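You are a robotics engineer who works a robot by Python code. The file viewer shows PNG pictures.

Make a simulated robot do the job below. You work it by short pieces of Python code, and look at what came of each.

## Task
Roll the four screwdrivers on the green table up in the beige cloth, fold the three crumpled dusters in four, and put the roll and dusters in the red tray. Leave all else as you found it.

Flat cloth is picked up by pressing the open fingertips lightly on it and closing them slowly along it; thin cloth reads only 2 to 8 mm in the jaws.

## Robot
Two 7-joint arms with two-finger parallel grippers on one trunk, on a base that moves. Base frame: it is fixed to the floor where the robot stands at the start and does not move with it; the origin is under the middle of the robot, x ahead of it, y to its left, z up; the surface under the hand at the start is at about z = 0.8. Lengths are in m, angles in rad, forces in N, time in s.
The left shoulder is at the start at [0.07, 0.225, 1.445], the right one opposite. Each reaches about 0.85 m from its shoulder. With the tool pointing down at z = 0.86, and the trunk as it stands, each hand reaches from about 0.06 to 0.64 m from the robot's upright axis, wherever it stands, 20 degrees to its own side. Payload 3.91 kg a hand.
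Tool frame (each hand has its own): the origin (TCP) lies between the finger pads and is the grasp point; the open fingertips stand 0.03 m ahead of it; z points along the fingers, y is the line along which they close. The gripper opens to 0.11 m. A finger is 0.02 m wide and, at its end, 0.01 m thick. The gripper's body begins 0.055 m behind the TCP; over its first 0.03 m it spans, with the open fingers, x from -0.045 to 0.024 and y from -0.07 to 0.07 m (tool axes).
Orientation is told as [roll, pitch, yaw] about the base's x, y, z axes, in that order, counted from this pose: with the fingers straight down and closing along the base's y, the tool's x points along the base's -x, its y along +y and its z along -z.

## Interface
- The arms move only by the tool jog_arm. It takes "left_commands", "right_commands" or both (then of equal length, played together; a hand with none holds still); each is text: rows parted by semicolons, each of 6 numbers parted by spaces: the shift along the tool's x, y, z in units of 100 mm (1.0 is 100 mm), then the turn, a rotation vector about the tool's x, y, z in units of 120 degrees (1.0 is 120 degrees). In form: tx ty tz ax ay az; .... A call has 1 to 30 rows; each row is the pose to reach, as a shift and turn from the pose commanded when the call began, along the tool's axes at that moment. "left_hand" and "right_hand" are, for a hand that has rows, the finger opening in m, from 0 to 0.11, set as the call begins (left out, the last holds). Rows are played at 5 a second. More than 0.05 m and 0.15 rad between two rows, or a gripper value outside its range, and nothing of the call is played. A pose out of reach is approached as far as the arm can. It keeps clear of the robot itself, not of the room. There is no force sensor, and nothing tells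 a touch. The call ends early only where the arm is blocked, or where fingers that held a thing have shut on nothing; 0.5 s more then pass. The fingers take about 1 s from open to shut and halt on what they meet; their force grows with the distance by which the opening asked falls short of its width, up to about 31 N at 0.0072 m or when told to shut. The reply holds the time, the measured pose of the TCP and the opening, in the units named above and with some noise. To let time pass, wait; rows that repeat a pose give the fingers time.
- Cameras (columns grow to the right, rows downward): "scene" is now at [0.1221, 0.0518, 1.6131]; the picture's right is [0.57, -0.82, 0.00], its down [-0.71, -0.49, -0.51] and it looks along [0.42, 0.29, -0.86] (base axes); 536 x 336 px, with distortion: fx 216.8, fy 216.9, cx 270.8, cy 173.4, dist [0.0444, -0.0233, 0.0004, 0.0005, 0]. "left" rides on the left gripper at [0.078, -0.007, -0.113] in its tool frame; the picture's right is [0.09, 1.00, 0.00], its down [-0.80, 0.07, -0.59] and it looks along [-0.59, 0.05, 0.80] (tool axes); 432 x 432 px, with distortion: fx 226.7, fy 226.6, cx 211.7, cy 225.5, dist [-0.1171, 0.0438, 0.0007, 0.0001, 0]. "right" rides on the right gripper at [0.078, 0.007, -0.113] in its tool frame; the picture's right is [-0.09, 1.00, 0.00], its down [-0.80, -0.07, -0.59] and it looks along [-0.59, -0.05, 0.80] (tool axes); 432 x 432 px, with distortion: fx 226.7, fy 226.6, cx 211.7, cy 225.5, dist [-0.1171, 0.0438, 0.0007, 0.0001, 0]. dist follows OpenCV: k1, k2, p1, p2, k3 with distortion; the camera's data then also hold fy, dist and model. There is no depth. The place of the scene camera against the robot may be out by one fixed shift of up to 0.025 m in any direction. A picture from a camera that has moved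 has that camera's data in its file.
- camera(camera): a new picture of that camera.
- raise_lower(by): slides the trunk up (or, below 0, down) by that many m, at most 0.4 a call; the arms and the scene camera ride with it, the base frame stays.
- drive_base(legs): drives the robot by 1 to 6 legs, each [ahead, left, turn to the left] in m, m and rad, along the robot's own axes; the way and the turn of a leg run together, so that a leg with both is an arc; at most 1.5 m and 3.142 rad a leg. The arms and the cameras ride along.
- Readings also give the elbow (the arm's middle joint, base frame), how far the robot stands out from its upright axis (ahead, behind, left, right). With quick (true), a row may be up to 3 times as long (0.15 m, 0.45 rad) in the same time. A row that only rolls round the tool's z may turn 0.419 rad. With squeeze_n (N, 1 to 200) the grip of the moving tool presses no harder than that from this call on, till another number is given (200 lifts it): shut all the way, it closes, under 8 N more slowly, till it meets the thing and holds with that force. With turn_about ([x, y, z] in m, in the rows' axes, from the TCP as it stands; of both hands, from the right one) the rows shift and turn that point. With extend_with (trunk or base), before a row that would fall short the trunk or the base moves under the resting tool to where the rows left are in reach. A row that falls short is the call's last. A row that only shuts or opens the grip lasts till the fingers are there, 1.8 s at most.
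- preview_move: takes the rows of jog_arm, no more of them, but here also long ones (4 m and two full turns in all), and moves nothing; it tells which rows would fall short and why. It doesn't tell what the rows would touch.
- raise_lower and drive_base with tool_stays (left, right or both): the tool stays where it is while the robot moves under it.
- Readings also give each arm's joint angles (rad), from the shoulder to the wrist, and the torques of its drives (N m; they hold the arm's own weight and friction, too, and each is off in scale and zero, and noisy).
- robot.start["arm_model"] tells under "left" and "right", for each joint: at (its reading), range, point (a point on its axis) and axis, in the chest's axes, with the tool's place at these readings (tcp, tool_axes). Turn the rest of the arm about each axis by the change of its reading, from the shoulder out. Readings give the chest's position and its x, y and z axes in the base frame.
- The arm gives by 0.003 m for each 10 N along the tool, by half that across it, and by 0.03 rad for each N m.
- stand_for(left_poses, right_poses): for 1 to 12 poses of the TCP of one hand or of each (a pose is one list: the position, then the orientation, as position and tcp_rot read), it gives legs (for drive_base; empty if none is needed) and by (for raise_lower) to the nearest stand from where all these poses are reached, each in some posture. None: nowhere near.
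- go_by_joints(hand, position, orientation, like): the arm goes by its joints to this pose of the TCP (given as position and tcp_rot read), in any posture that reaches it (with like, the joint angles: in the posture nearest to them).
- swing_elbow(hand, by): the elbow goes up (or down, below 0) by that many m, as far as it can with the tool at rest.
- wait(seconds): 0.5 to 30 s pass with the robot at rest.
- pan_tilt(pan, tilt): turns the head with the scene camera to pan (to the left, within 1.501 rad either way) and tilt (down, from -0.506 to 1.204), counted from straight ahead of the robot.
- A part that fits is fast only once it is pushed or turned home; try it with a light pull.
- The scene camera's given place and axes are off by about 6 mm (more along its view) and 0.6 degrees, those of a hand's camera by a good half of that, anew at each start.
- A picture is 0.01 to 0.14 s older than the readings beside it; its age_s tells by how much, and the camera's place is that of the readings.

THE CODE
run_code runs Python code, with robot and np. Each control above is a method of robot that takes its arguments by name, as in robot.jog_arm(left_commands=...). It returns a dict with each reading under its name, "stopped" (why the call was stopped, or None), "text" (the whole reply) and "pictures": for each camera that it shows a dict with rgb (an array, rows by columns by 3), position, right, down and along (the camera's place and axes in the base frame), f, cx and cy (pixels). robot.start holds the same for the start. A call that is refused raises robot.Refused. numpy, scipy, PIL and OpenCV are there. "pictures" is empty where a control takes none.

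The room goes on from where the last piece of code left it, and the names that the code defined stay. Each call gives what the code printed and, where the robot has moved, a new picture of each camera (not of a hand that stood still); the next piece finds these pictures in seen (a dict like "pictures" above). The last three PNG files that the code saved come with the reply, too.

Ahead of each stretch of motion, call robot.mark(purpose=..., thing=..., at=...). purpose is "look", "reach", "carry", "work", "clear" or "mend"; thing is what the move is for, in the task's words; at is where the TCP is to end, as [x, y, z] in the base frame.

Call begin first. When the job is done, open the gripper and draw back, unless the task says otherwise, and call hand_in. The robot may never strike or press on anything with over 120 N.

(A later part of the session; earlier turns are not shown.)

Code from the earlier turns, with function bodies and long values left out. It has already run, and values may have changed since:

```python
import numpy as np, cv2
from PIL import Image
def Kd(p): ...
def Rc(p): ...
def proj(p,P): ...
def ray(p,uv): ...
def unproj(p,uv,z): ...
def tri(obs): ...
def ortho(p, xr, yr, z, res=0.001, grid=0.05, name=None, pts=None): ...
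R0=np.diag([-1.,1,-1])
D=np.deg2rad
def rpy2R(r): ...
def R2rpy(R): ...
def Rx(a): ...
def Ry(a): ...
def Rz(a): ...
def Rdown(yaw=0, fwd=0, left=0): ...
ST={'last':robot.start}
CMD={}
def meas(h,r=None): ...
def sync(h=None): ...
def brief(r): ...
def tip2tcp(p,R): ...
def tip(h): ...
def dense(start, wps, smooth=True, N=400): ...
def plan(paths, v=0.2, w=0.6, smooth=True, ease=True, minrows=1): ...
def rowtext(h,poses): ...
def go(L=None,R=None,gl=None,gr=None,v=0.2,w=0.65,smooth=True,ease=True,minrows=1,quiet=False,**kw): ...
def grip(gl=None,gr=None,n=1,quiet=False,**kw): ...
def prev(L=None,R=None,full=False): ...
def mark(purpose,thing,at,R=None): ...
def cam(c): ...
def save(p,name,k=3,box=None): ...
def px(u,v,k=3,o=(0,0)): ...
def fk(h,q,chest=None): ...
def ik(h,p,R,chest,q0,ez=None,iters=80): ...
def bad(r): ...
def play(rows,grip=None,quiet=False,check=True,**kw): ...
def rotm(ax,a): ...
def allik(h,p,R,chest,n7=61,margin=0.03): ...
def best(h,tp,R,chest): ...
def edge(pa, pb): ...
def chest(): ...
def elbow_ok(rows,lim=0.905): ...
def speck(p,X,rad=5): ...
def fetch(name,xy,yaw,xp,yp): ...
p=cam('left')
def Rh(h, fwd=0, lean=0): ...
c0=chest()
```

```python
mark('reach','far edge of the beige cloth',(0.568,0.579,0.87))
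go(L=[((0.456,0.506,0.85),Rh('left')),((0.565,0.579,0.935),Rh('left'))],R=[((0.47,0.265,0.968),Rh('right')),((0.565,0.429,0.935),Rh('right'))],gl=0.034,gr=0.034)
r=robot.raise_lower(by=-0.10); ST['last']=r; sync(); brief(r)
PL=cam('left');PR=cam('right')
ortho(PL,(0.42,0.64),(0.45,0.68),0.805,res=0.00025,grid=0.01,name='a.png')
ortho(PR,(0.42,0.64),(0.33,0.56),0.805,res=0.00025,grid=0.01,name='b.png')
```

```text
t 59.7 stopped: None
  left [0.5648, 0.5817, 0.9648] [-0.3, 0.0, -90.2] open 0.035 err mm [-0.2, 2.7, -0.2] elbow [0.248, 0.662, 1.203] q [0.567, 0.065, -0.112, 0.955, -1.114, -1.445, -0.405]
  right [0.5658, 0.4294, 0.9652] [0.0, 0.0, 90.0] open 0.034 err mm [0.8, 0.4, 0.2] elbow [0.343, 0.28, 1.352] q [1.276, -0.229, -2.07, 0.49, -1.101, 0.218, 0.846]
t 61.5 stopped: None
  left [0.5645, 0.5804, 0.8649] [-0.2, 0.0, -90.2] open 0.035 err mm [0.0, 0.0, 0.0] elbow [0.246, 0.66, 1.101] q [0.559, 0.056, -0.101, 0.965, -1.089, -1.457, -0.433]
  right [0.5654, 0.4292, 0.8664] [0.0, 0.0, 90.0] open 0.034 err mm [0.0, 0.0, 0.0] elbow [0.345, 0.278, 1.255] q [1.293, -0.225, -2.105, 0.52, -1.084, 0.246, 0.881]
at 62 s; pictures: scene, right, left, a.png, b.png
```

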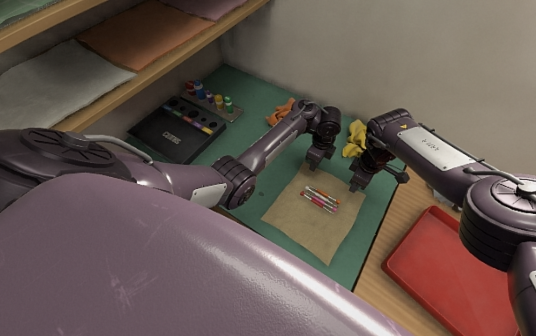

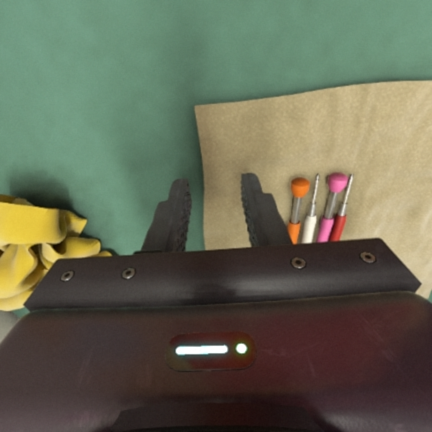

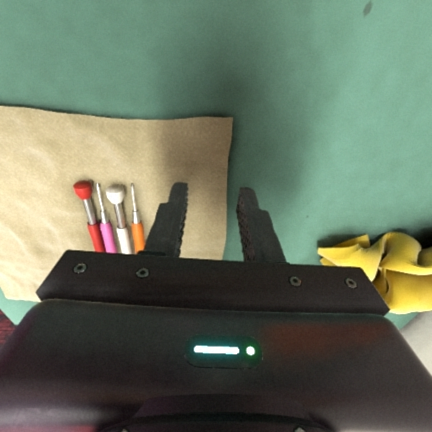

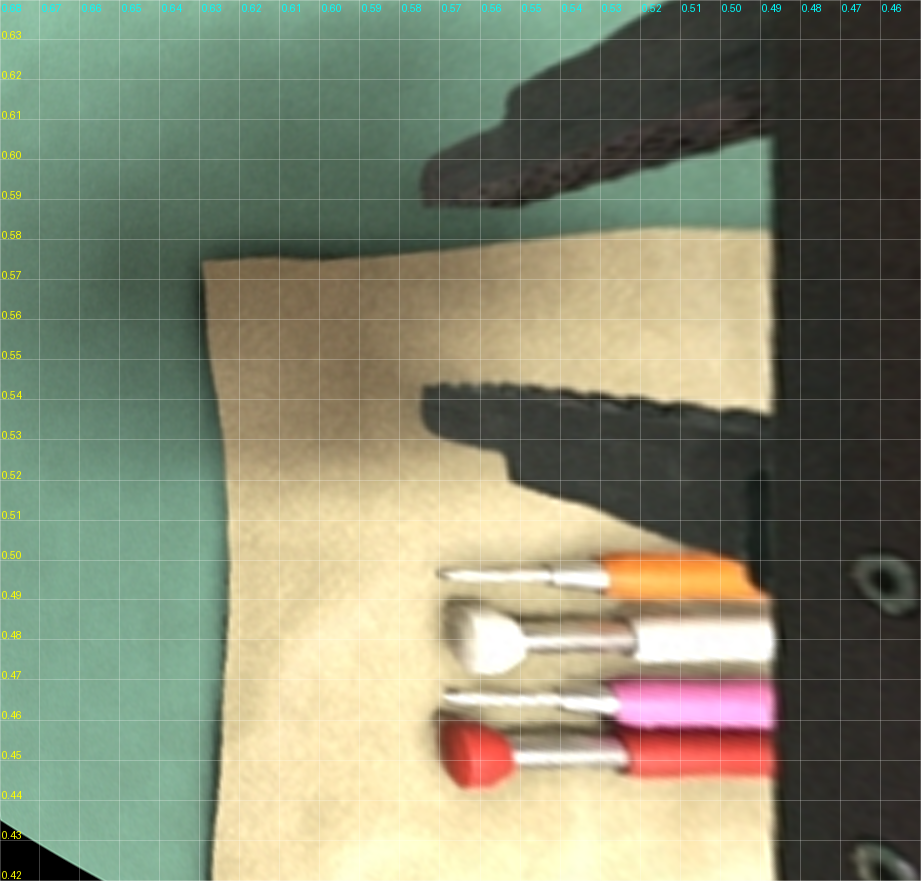

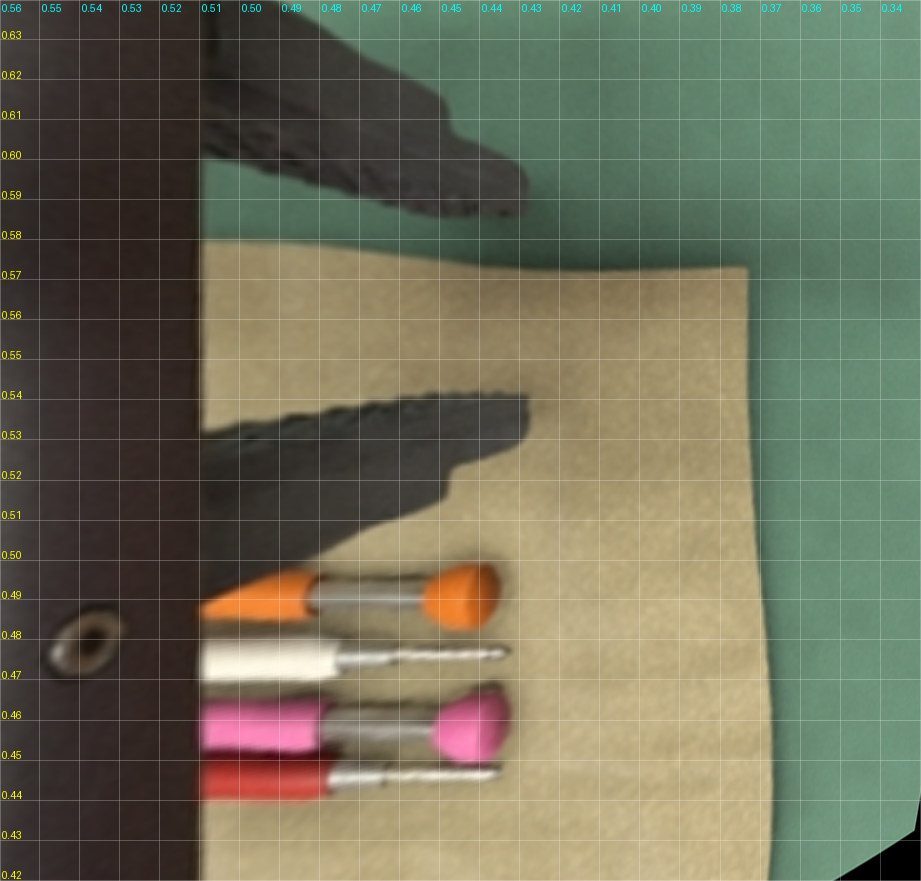

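```python
def fixcam(p,h):
    p=dict(p)
    if h=='right': p['position']=p['position']-0.0025*np.array(p['right'])
    return p
_cam=cam
def cam(c): return fixcam(_cam(c),c)
mark('reach','far edge of the beige cloth',(0.563,0.579,0.832))
r=go(L=[((0.565,0.579,0.8012),Rh('left',-5))],R=[((0.565,0.429,0.8012),Rh('right',-5))],v=0.07)
print(r['left_joint torques'],r['right_joint torques'])
save(cam('left'),'a.png',4,(110,110,330,290));save(cam('right'),'b.png',4,(110,110,330,290))
```

```text
t 65.2 stopped: None
  left [0.5679, 0.5801, 0.8319] [-4.7, 0.0, -89.7] open 0.035 err mm [0.3, 1.1, 0.8] elbow [0.269, 0.66, 1.119] q [0.658, 0.065, -0.188, 0.723, -0.949, -1.358, -0.529]
  right [0.5675, 0.4284, 0.8322] [4.7, 0.0, 89.8] open 0.0343 err mm [-0.1, -0.6, 1.1] elbow [0.298, 0.272, 1.164] q [0.838, -0.234, -0.398, 0.377, -0.595, -1.248, -0.571]
[18.03, -0.3, 0.56, 7.15, -0.31, 0.06, -0.18] [15.37, -5.98, 0.14, 6.53, -0.3, 0.17, -0.16]
at 65 s; pictures: scene, right, left, a.png, b.png
```

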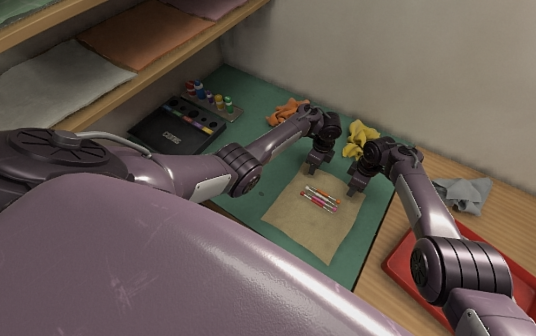

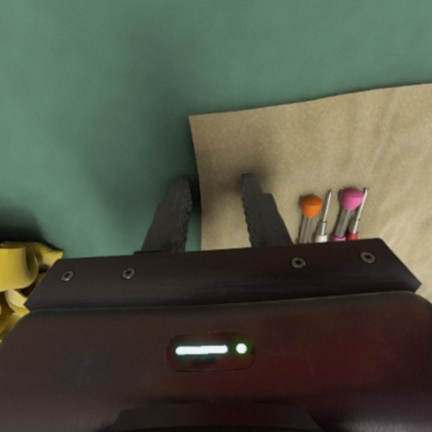

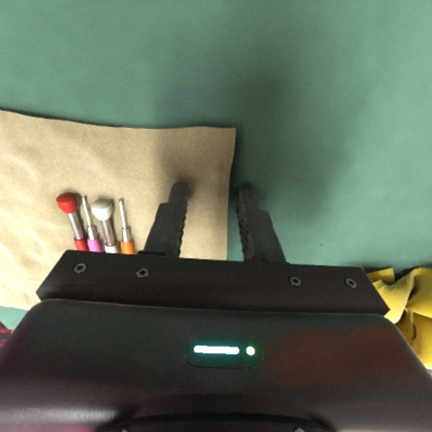

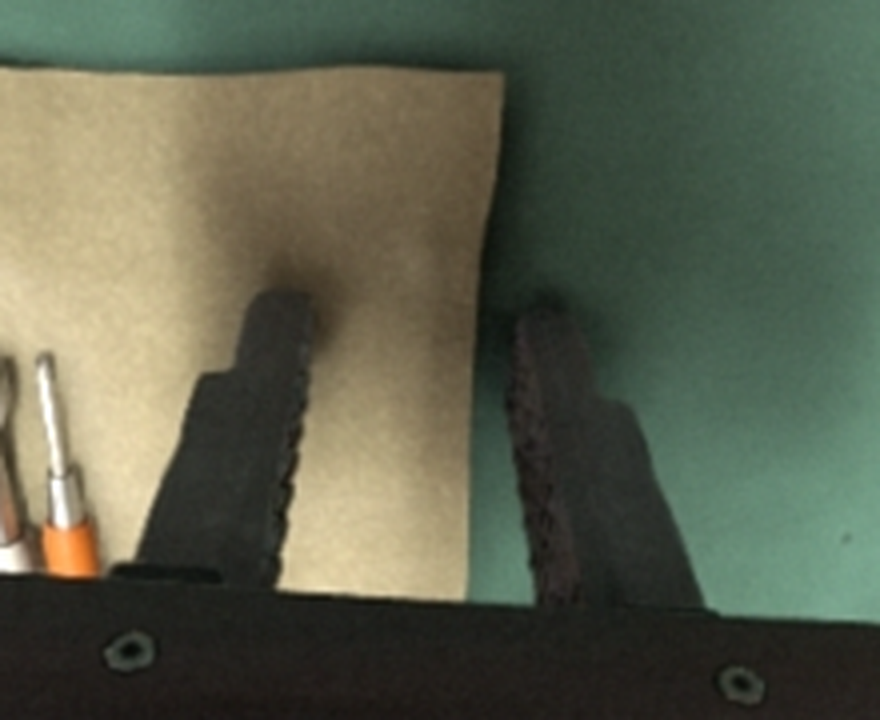

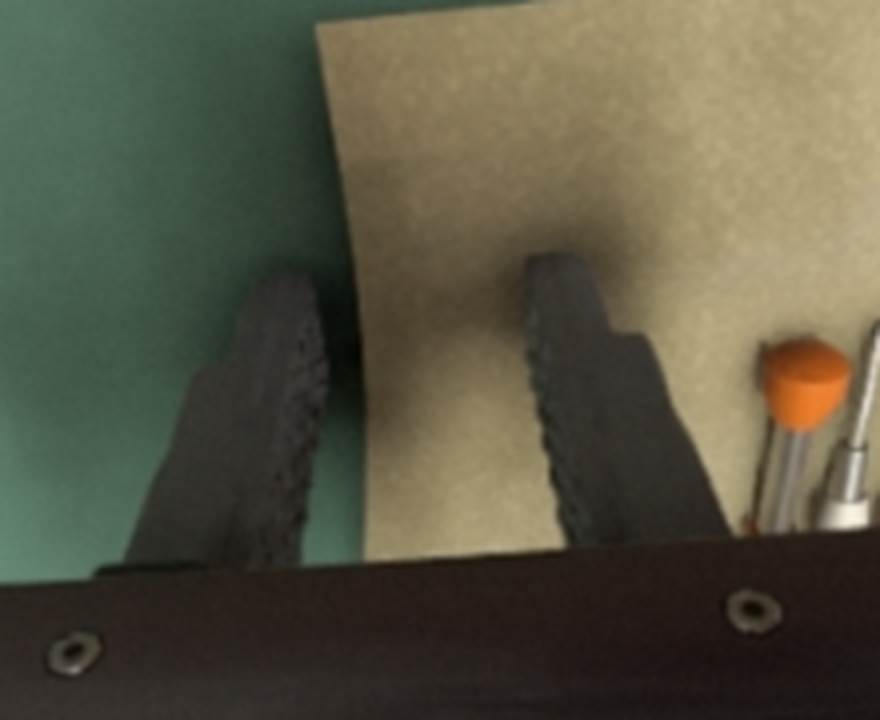

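```python
mark('work','pinch the edge of the beige cloth',CMD['left'][0])
r=grip(gl=0.0,gr=0.0,squeeze_n=7)
print([l for l in r['text'].split('\n') if not l.startswith(('left_','right_','chest','clock','head','stands','trunk','robot x'))])
save(cam('left'),'a.png',4,(110,110,330,290));save(cam('right'),'b.png',4,(110,110,330,290))
```

```text
t 68.8 stopped: None
  left [0.5685, 0.579, 0.8309] [-4.8, -0.1, -89.9] open 0.0 err mm [0.9, 0.0, -0.2] elbow [0.269, 0.66, 1.119] q [0.661, 0.063, -0.192, 0.717, -0.949, -1.354, -0.532]
  right [0.5681, 0.4293, 0.8312] [4.9, -0.1, 90.2] open 0.0021 err mm [0.5, 0.3, 0.1] elbow [0.299, 0.273, 1.165] q [0.845, -0.239, -0.396, 0.361, -0.59, -1.243, -0.585]
["left joints allow a turn about the tool's z of: [4.014, -4.363]", "right joints allow a turn about the tool's z of: [0.698, -2.443]"]
at 69 s; pictures: scene, right, left, a.png, b.png
```

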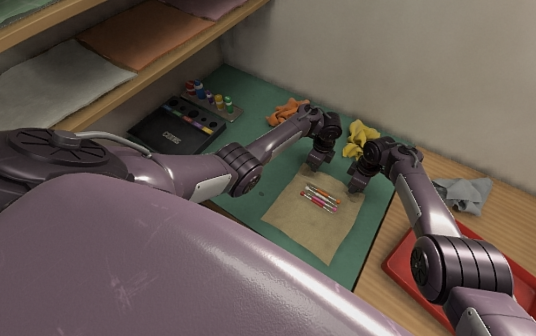

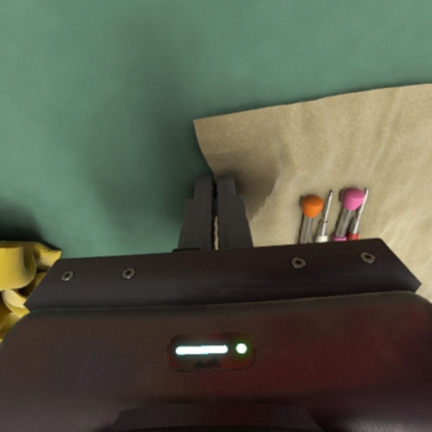

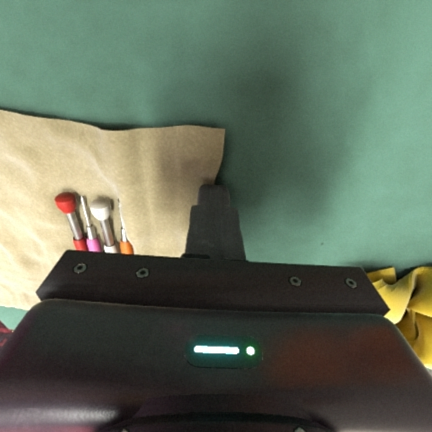

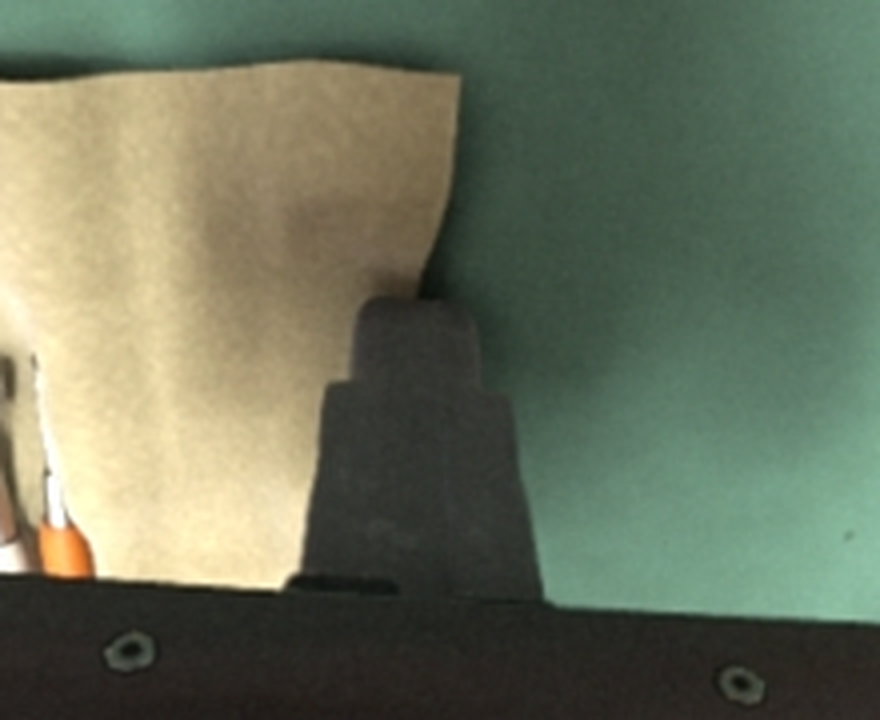

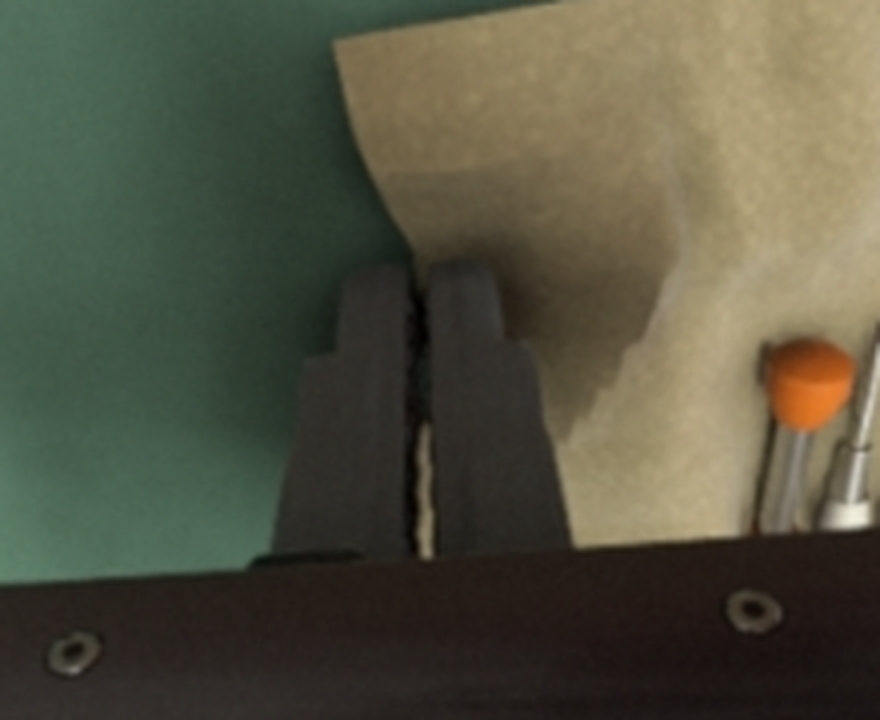

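```python
mark('mend','pinch the edge of the beige cloth',(0.563,0.579,0.829))
go(L=[((0.565,0.579,0.812),Rh('left',-2))],gl=0.034,v=0.06,minrows=3,quiet=True)
p=cam('left'); ortho(p,(0.46,0.62),(0.49,0.66),0.803,res=0.00025,grid=0.01,name='c.png')
r=go(L=[((0.5635,0.579,0.7988),Rh('left',-2))],v=0.05)
save(cam('left'),'a.png',4,(110,110,330,290))
```

```text
t 70.3 stopped: None
  left [0.5648, 0.5788, 0.8305] [-1.7, 0.2, -89.9] open 0.0338 err mm [0.3, -0.2, 1.7] elbow [0.255, 0.666, 1.108] q [0.6, 0.087, -0.223, 0.826, -0.955, -1.33, -0.497]
  right [0.5677, 0.4292, 0.8313] [4.8, -0.2, 90.2] open 0.0021 err mm [0.1, 0.2, 0.2] elbow [0.299, 0.273, 1.165] q [0.845, -0.237, -0.396, 0.361, -0.59, -1.241, -0.585]
at 70 s; pictures: scene, left, c.png, a.png
```

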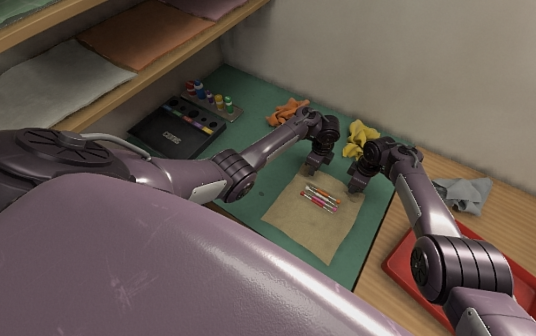

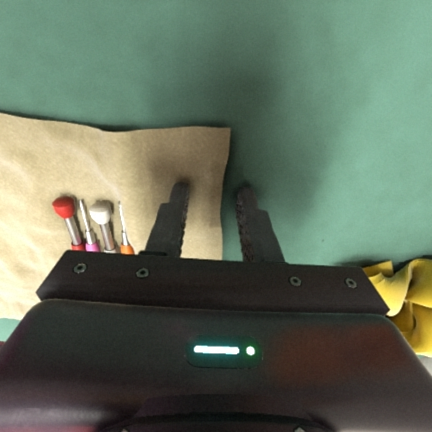

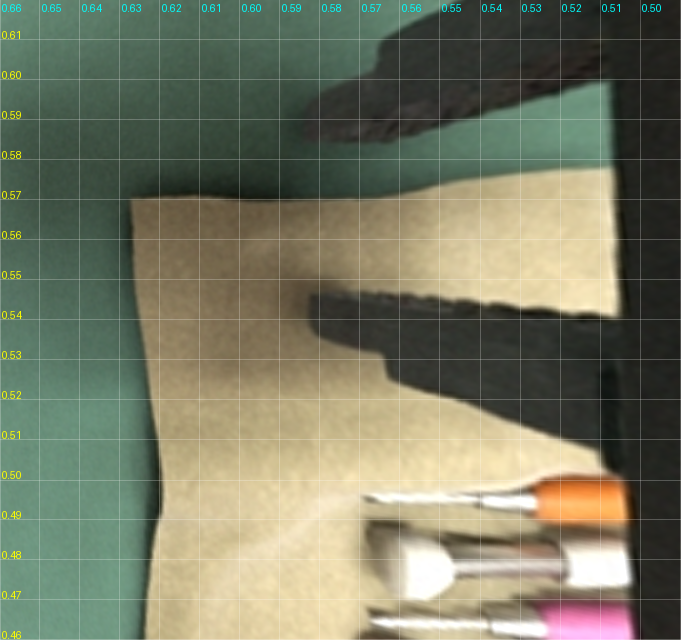

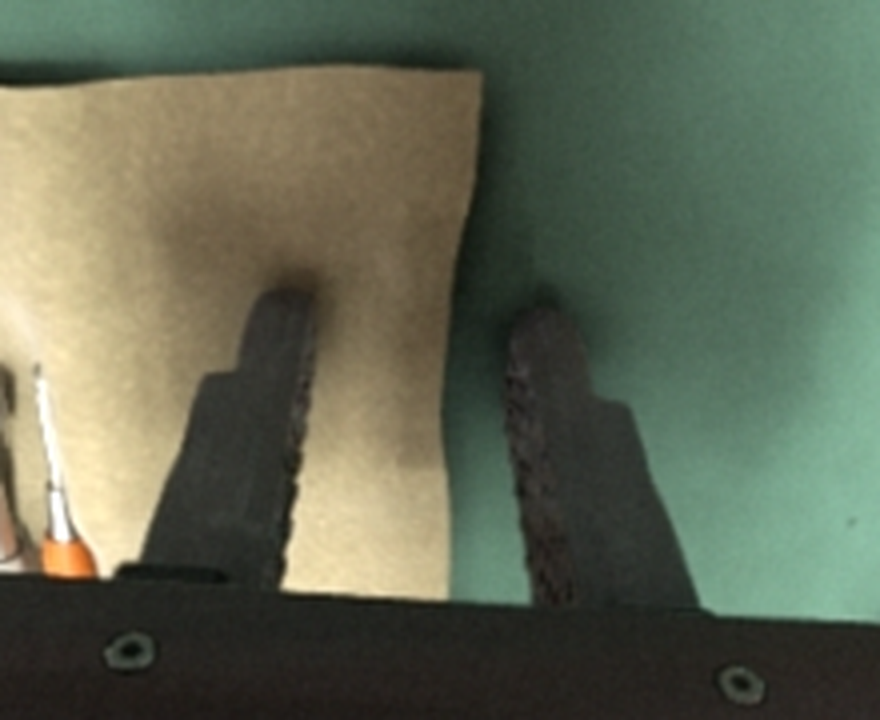

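```python
r=grip(gl=0.0,squeeze_n=7)
save(cam('left'),'a.png',4,(110,110,330,290))
```

```text
t 73.1 stopped: None
  left [0.5639, 0.5789, 0.8306] [-1.9, -0.1, -89.9] open 0.0018 err mm [-0.6, -0.1, 1.8] elbow [0.255, 0.666, 1.108] q [0.602, 0.086, -0.216, 0.82, -0.96, -1.33, -0.497]
  right [0.5673, 0.4289, 0.8313] [4.9, -0.2, 90.2] open 0.0021 err mm [-0.3, -0.1, 0.2] elbow [0.299, 0.273, 1.166] q [0.846, -0.239, -0.394, 0.356, -0.586, -1.239, -0.588]
at 73 s; pictures: scene, left, a.png
```

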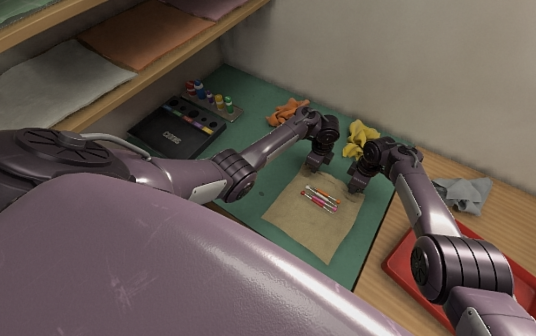

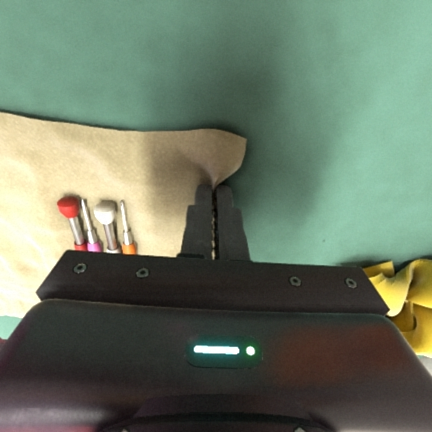

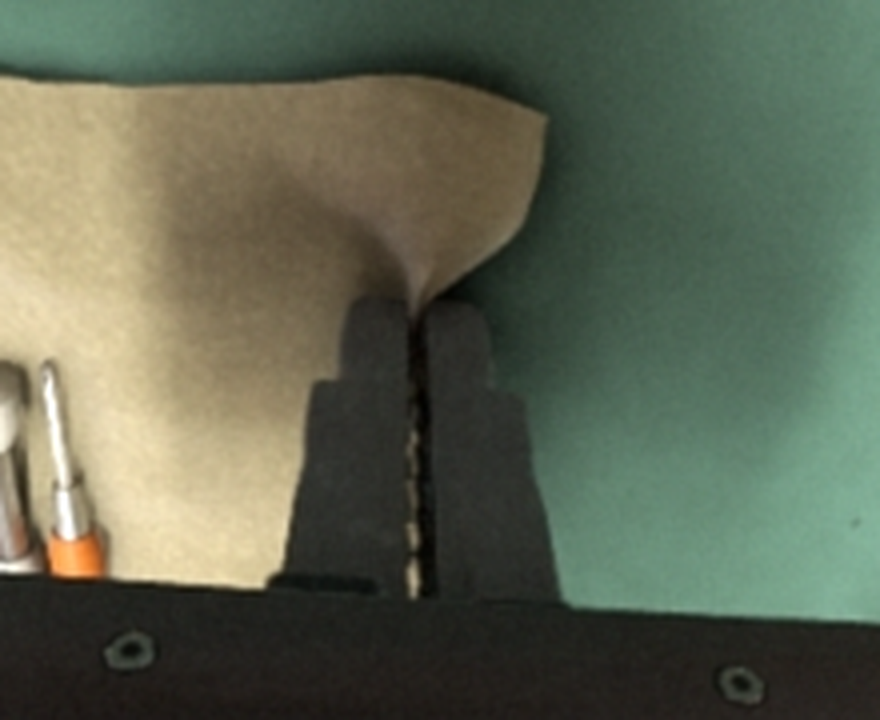

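```python
def arc(h,y,rad,end):
    w=[]
    for a,f,k in ((18,2,1.0),(50,14,0.97),(90,28,0.9),(130,40,0.85)):
        w.append(((0.497+rad*k*np.cos(D(a)),y,0.805+rad*k*np.sin(D(a))),Rh(h,f)))
    return w+[(end,Rh(h,48))]
mark('work','fold the beige cloth over the screwdrivers',(0.449,0.579,0.822),Rh('left',48))
r=go(L=arc('left',0.579,0.064,(0.449,0.579,0.822)),R=arc('right',0.429,0.072,(0.437,0.429,0.819)),v=0.1,w=0.5,squeeze_n=14)
save(cam('left'),'a.png',3,(0,0,432,290));save(cam('right'),'b.png',3,(0,0,432,290))
save(cam('scene'),'c.png',7,(230,120,400,280))
```

```text
t 76.8 stopped: None
  left [0.4263, 0.5782, 0.8423] [48.2, 0.1, -89.9] open 0.0021 err mm [-0.4, -0.8, 0.2] elbow [0.128, 0.845, 1.127] q [0.246, 0.794, -1.381, 1.799, 0.695, -0.805, -0.689]
  right [0.4143, 0.4294, 0.8385] [-47.9, 0.1, 90.0] open 0.0012 err mm [-0.4, 0.4, -0.6] elbow [0.3, 0.129, 1.161] q [0.934, 0.279, -2.128, 1.609, 0.251, -1.316, 0.29]
at 77 s; pictures: scene, right, left, a.png, b.png, c.png
```

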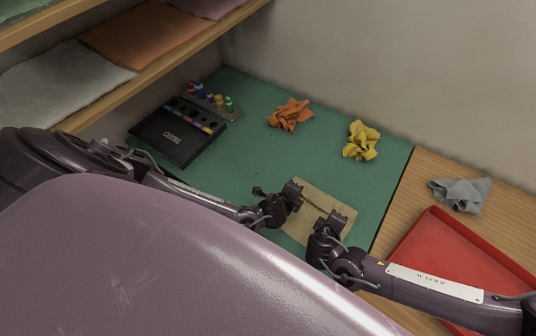

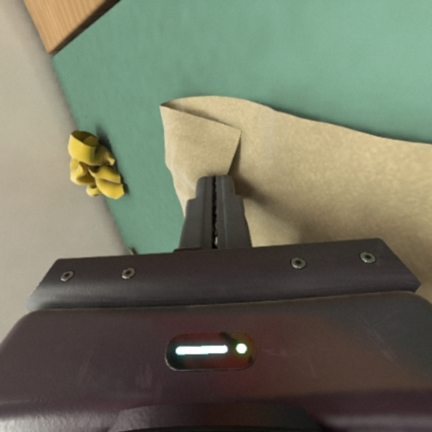

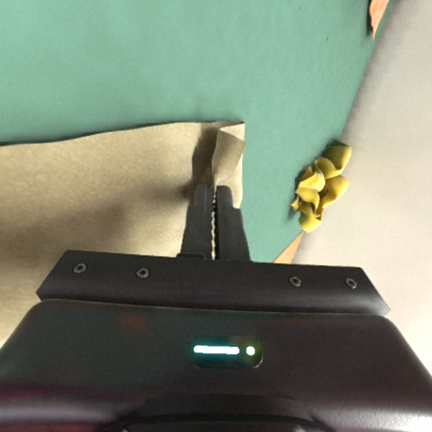

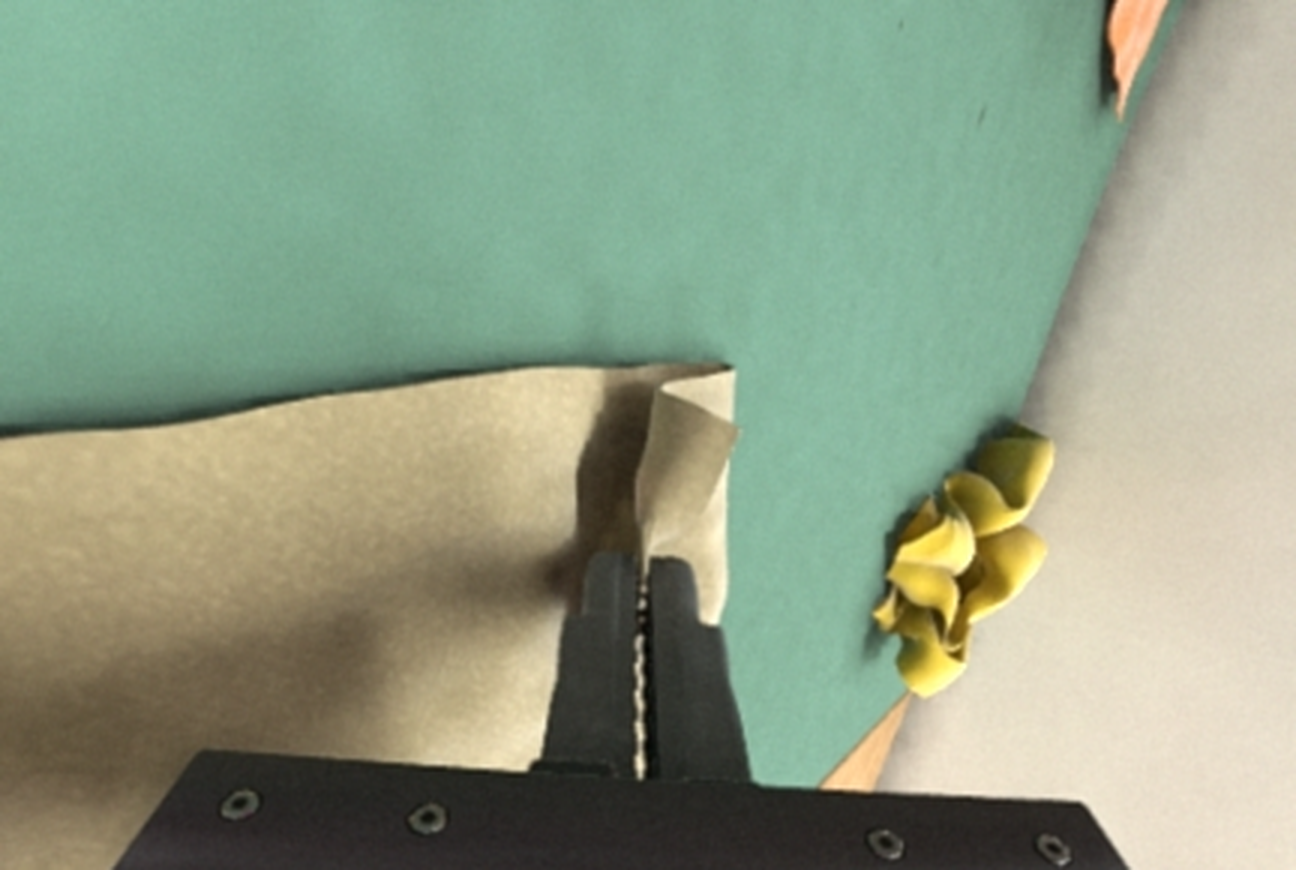

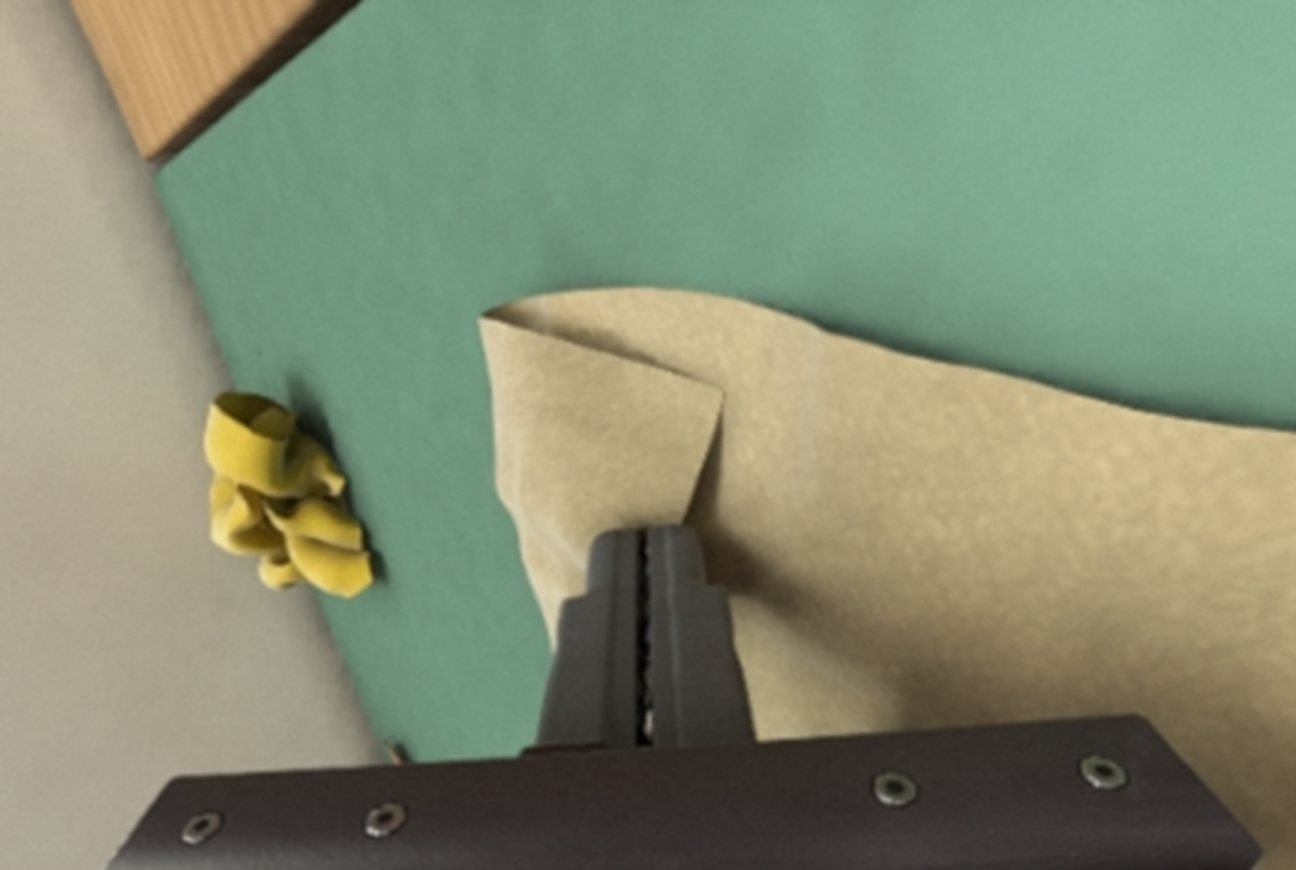

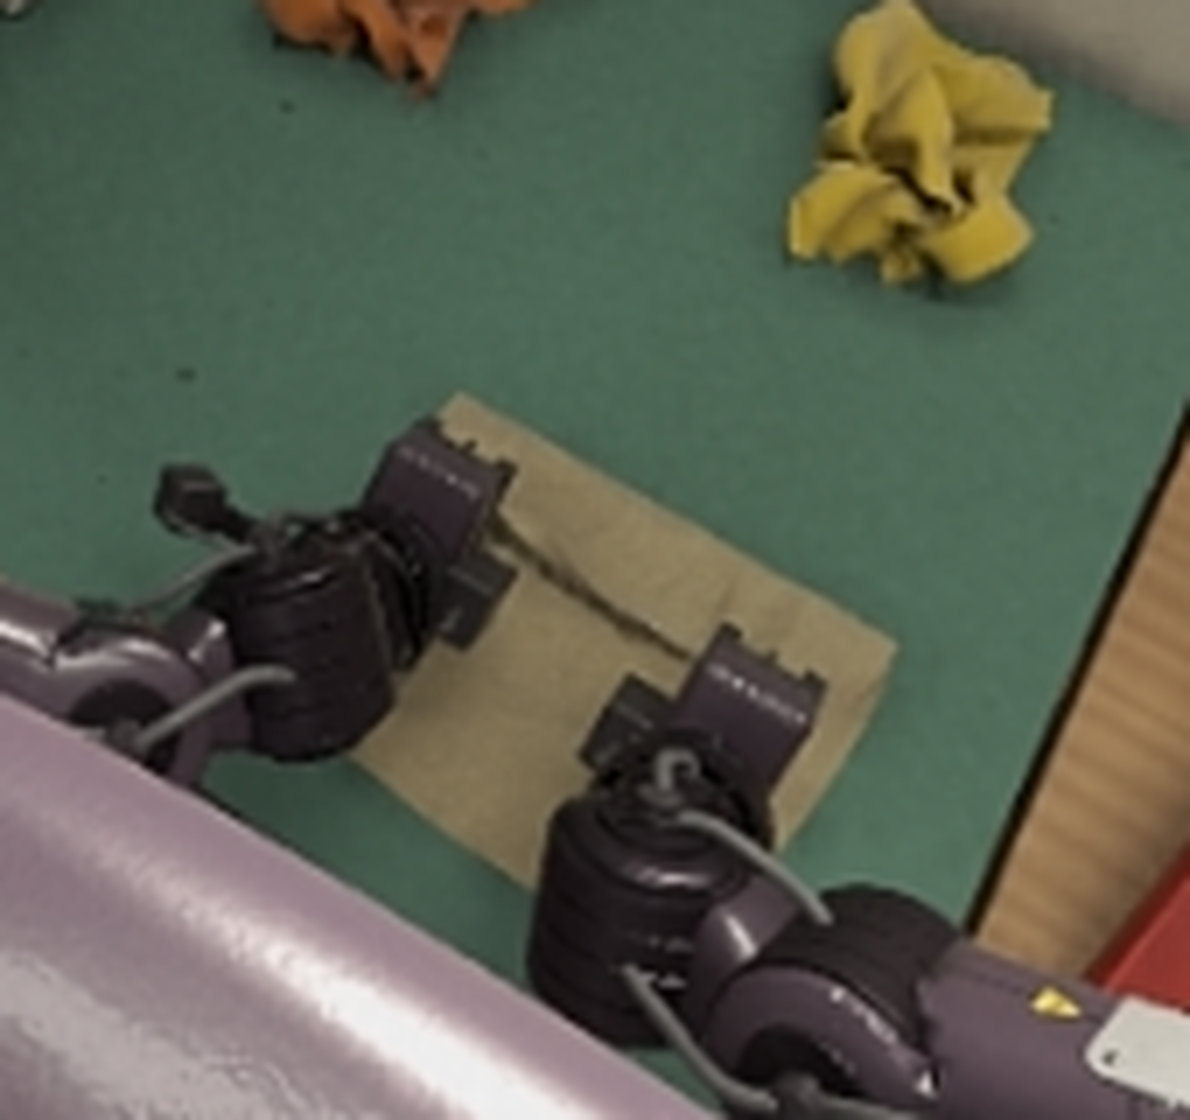

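```python
mark('clear','beige cloth',(0.44,0.575,0.90))
grip(gl=0.014,gr=0.014,quiet=True)
def back(h,d): return tip(h)-d*CMD[h][1][:,2]
go(L=[(back('left',0.025),CMD['left'][1]),((0.45,0.575,0.88),Rh('left',5))],R=[(back('right',0.025),CMD['right'][1]),((0.45,0.433,0.88),Rh('right',5))],v=0.12)
PL=cam('left');PR=cam('right')
ortho(PL,(0.38,0.56),(0.45,0.68),0.812,res=0.00025,grid=0.01,name='a.png')
ortho(PR,(0.38,0.56),(0.33,0.56),0.812,res=0.00025,grid=0.01,name='b.png')
save(cam('scene'),'c.png',7,(230,120,400,280))
```

```text
t 81.8 stopped: None
  left [0.4477, 0.5741, 0.9088] [5.1, 0.0, -89.8] open 0.014 err mm [0.3, -0.9, -1.1] elbow [0.081, 0.631, 1.045] q [-0.03, -0.038, -0.091, 1.806, -0.4, -1.696, -1.086]
  right [0.4484, 0.4335, 0.9096] [-5.1, 0.3, 90.0] open 0.014 err mm [1.0, 0.5, -0.3] elbow [0.14, 0.238, 1.056] q [0.178, -0.115, -0.469, 1.543, -0.574, -1.695, -0.522]
at 82 s; pictures: scene, right, left, a.png, b.png, c.png
```

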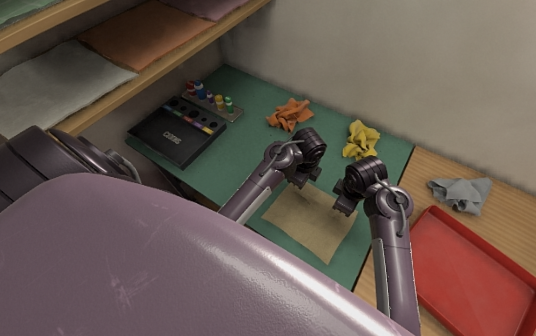

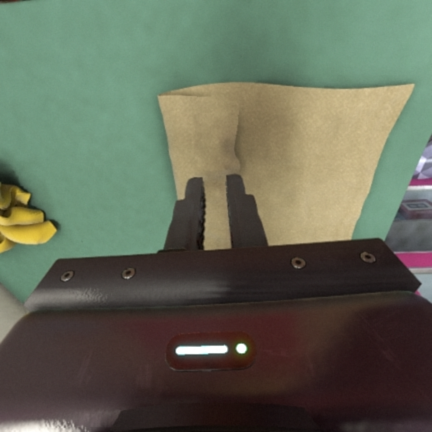

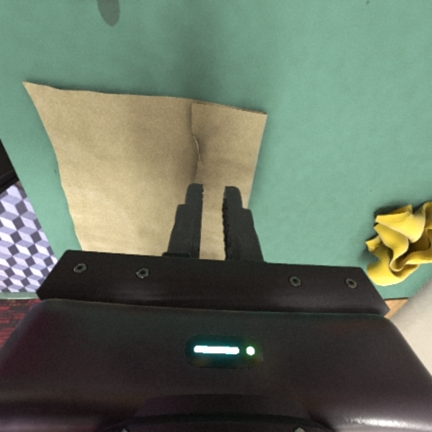

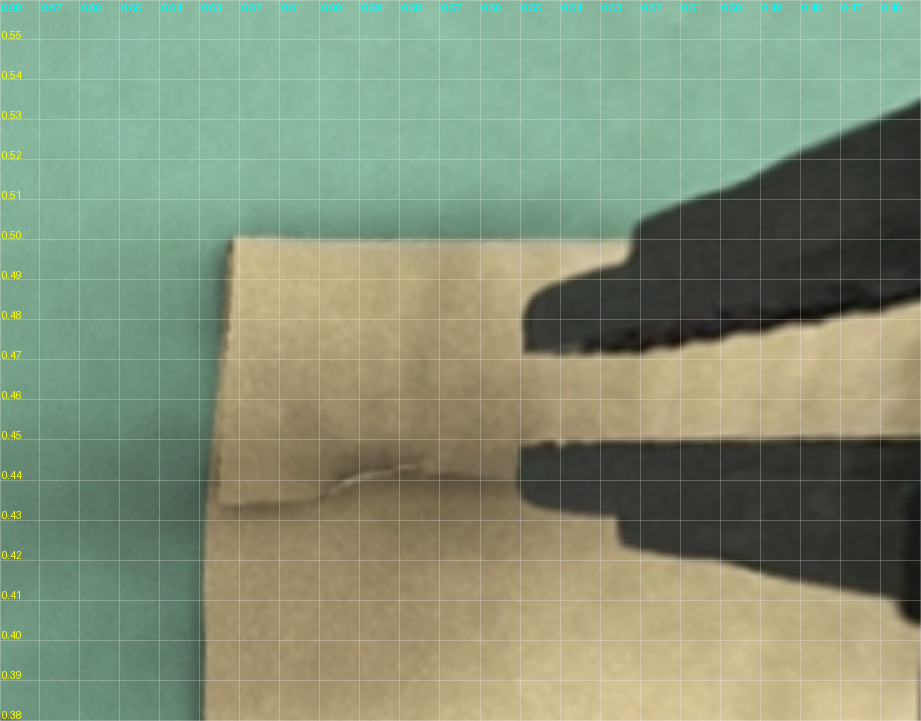

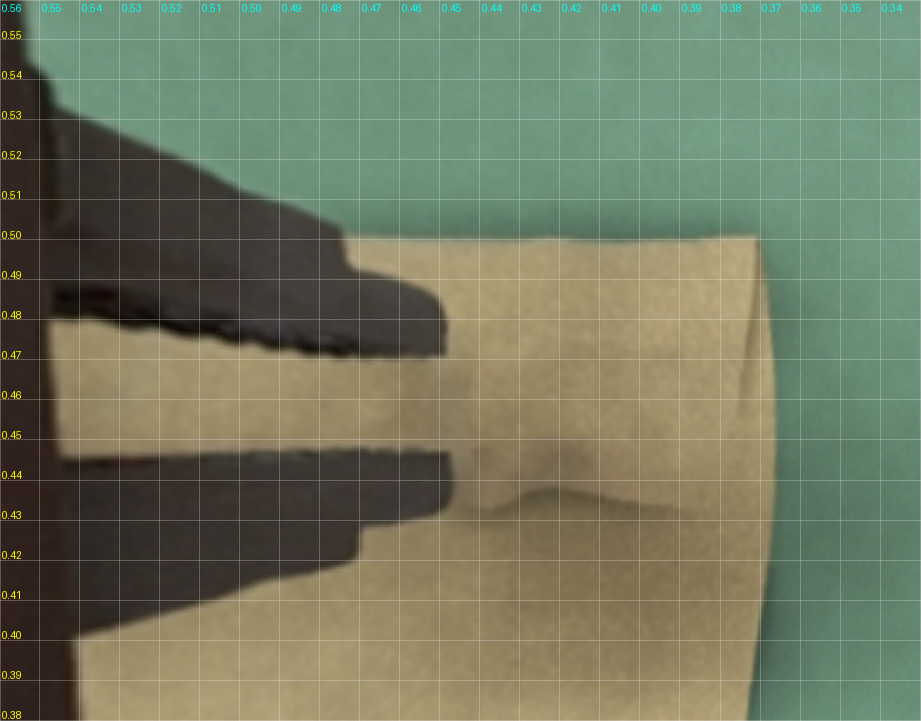

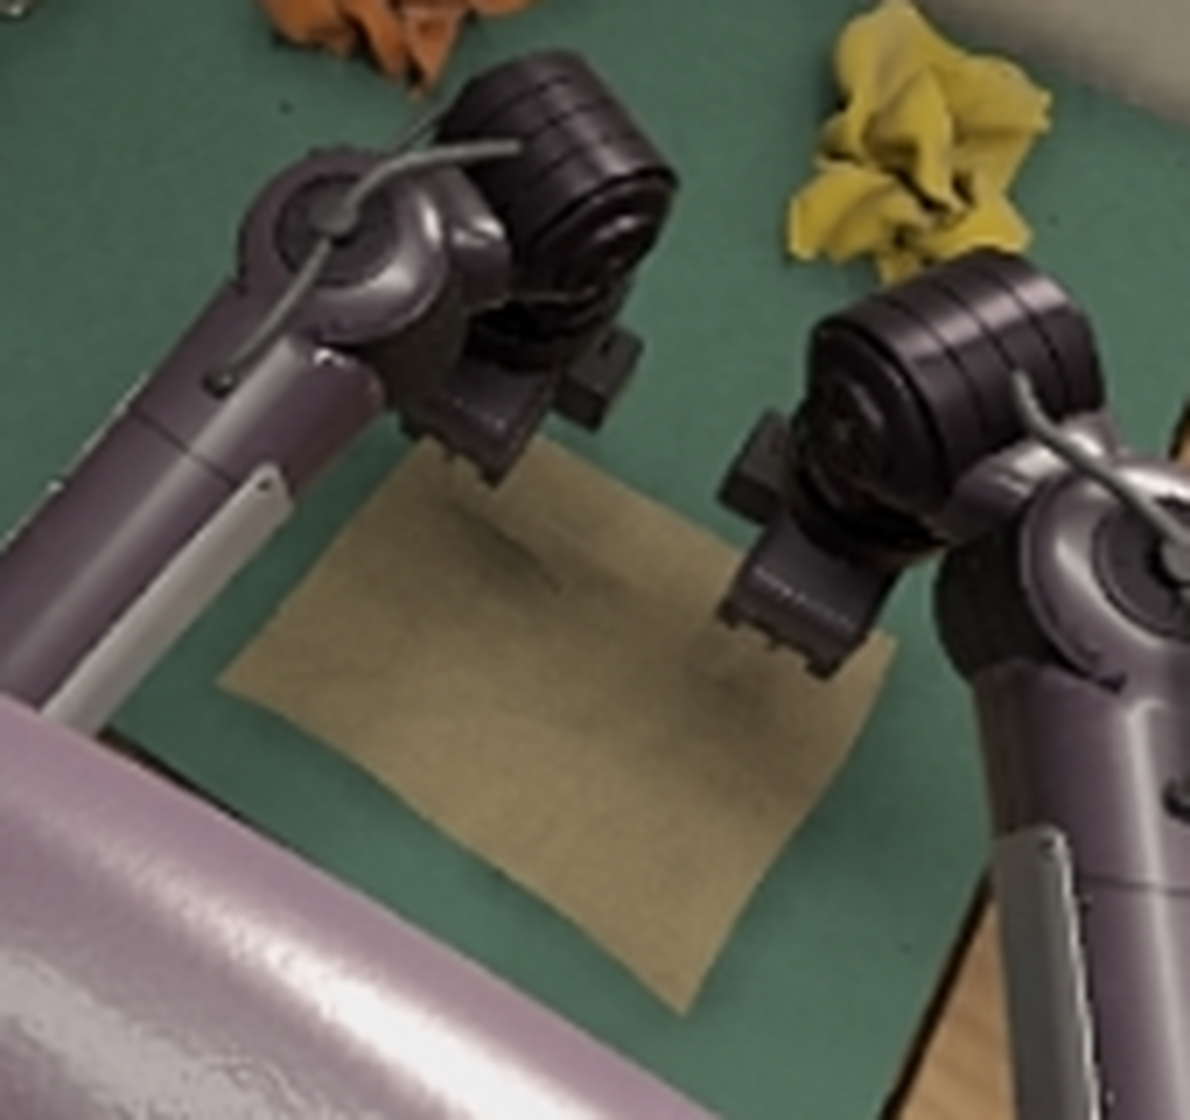

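```python
YC=0.503
mark('reach','screwdrivers in the beige cloth',(0.468,YC+0.044,0.805),Rh('left',-2.5,13))
go(L=[((0.468,YC+0.046,0.84),Rh('left',-2.5,13)),((0.468,YC+0.044,0.8052),Rh('left',-2.5,13))],R=[((0.468,YC-0.046,0.84),Rh('right',-2.5,13)),((0.468,YC-0.044,0.8052),Rh('right',-2.5,13))],gl=0.084,gr=0.084,v=0.07)
def views(box=(40,40,400,290),k=3.5):
    a=cam('left');b=cam('right')
    A=Image.fromarray(a['rgb']).crop(box);B=Image.fromarray(b['rgb']).crop(box)
    A.resize((int(A.width*k),int(A.height*k)),Image.LANCZOS).save('a.png');B.resize((int(A.width*k),int(A.height*k)),Image.LANCZOS).save('b.png')
    return a,b
PL,PR=views()
```

```text
Traceback (most recent call last):
  File "code32", line 4, in <module>
    go(L=[((0.468,YC+0.046,0.84),Rh('left',-2.5,13)),((0.468,YC+0.044,0.8052),Rh('left',-2.5,13))],R=[((0.468,YC-0.046,0.84),Rh('right',-2.5,13)),((0.468,YC-0.044,0.8052),Rh('right',-2.5,13))],gl=0.084,gr=0.084,v=0.07)
    ~~^^^^^^^^^^^^^^^^^^^^^^^^^^^^^^^^^^^^^^^^^^^^^^^^^^^^^^^^^^^^^^^^^^^^^^^^^^^^^^^^^^^^^^^^^^^^^^^^^^^^^^^^^^^^^^^^^^^^^^^^^^^^^^^^^^^^^^^^^^^^^^^^^^^^^^^^^^^^^^^^^^^^^^^^^^^^^^^^^^^^^^^^^^^^^^^^^^^^^^^^^^^^^^^^^^^^
  File "code4", line 85, in go
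    return play(plan(paths,v,w,smooth,ease,minrows),g,quiet,**kw)
  File "code10", line 39, in play
    if 'every row is in reach' not in pr['text']: raise RuntimeError('preview (%d rows): '%len(idx)+pr['text'])
                                                  ^^^^^^^^^^^^^^^^^^^^^^^^^^^^^^^^^^^^^^^^^^^^^^^^^^^^^^^^^^^^^
RuntimeError: preview (8 rows): left hand would fall short: row 5, 6, 7, 8 (row 5: the arm would meet the robot's body; short by 0.006 m and 0.017 rad; another posture of the arm reaches the last pose; with extend_with the robot looks for a place from which the rows are in reach)
right hand would fall short: row 2, 3, 4, 5, 6, 7, 8 (row 2: the arm would meet the robot's body; short by 0.015 m and 0.087 rad; another posture of the arm reaches the last pose; with extend_with the robot looks for a place from which the rows are in reach)
at 82 s; pictures: scene
```

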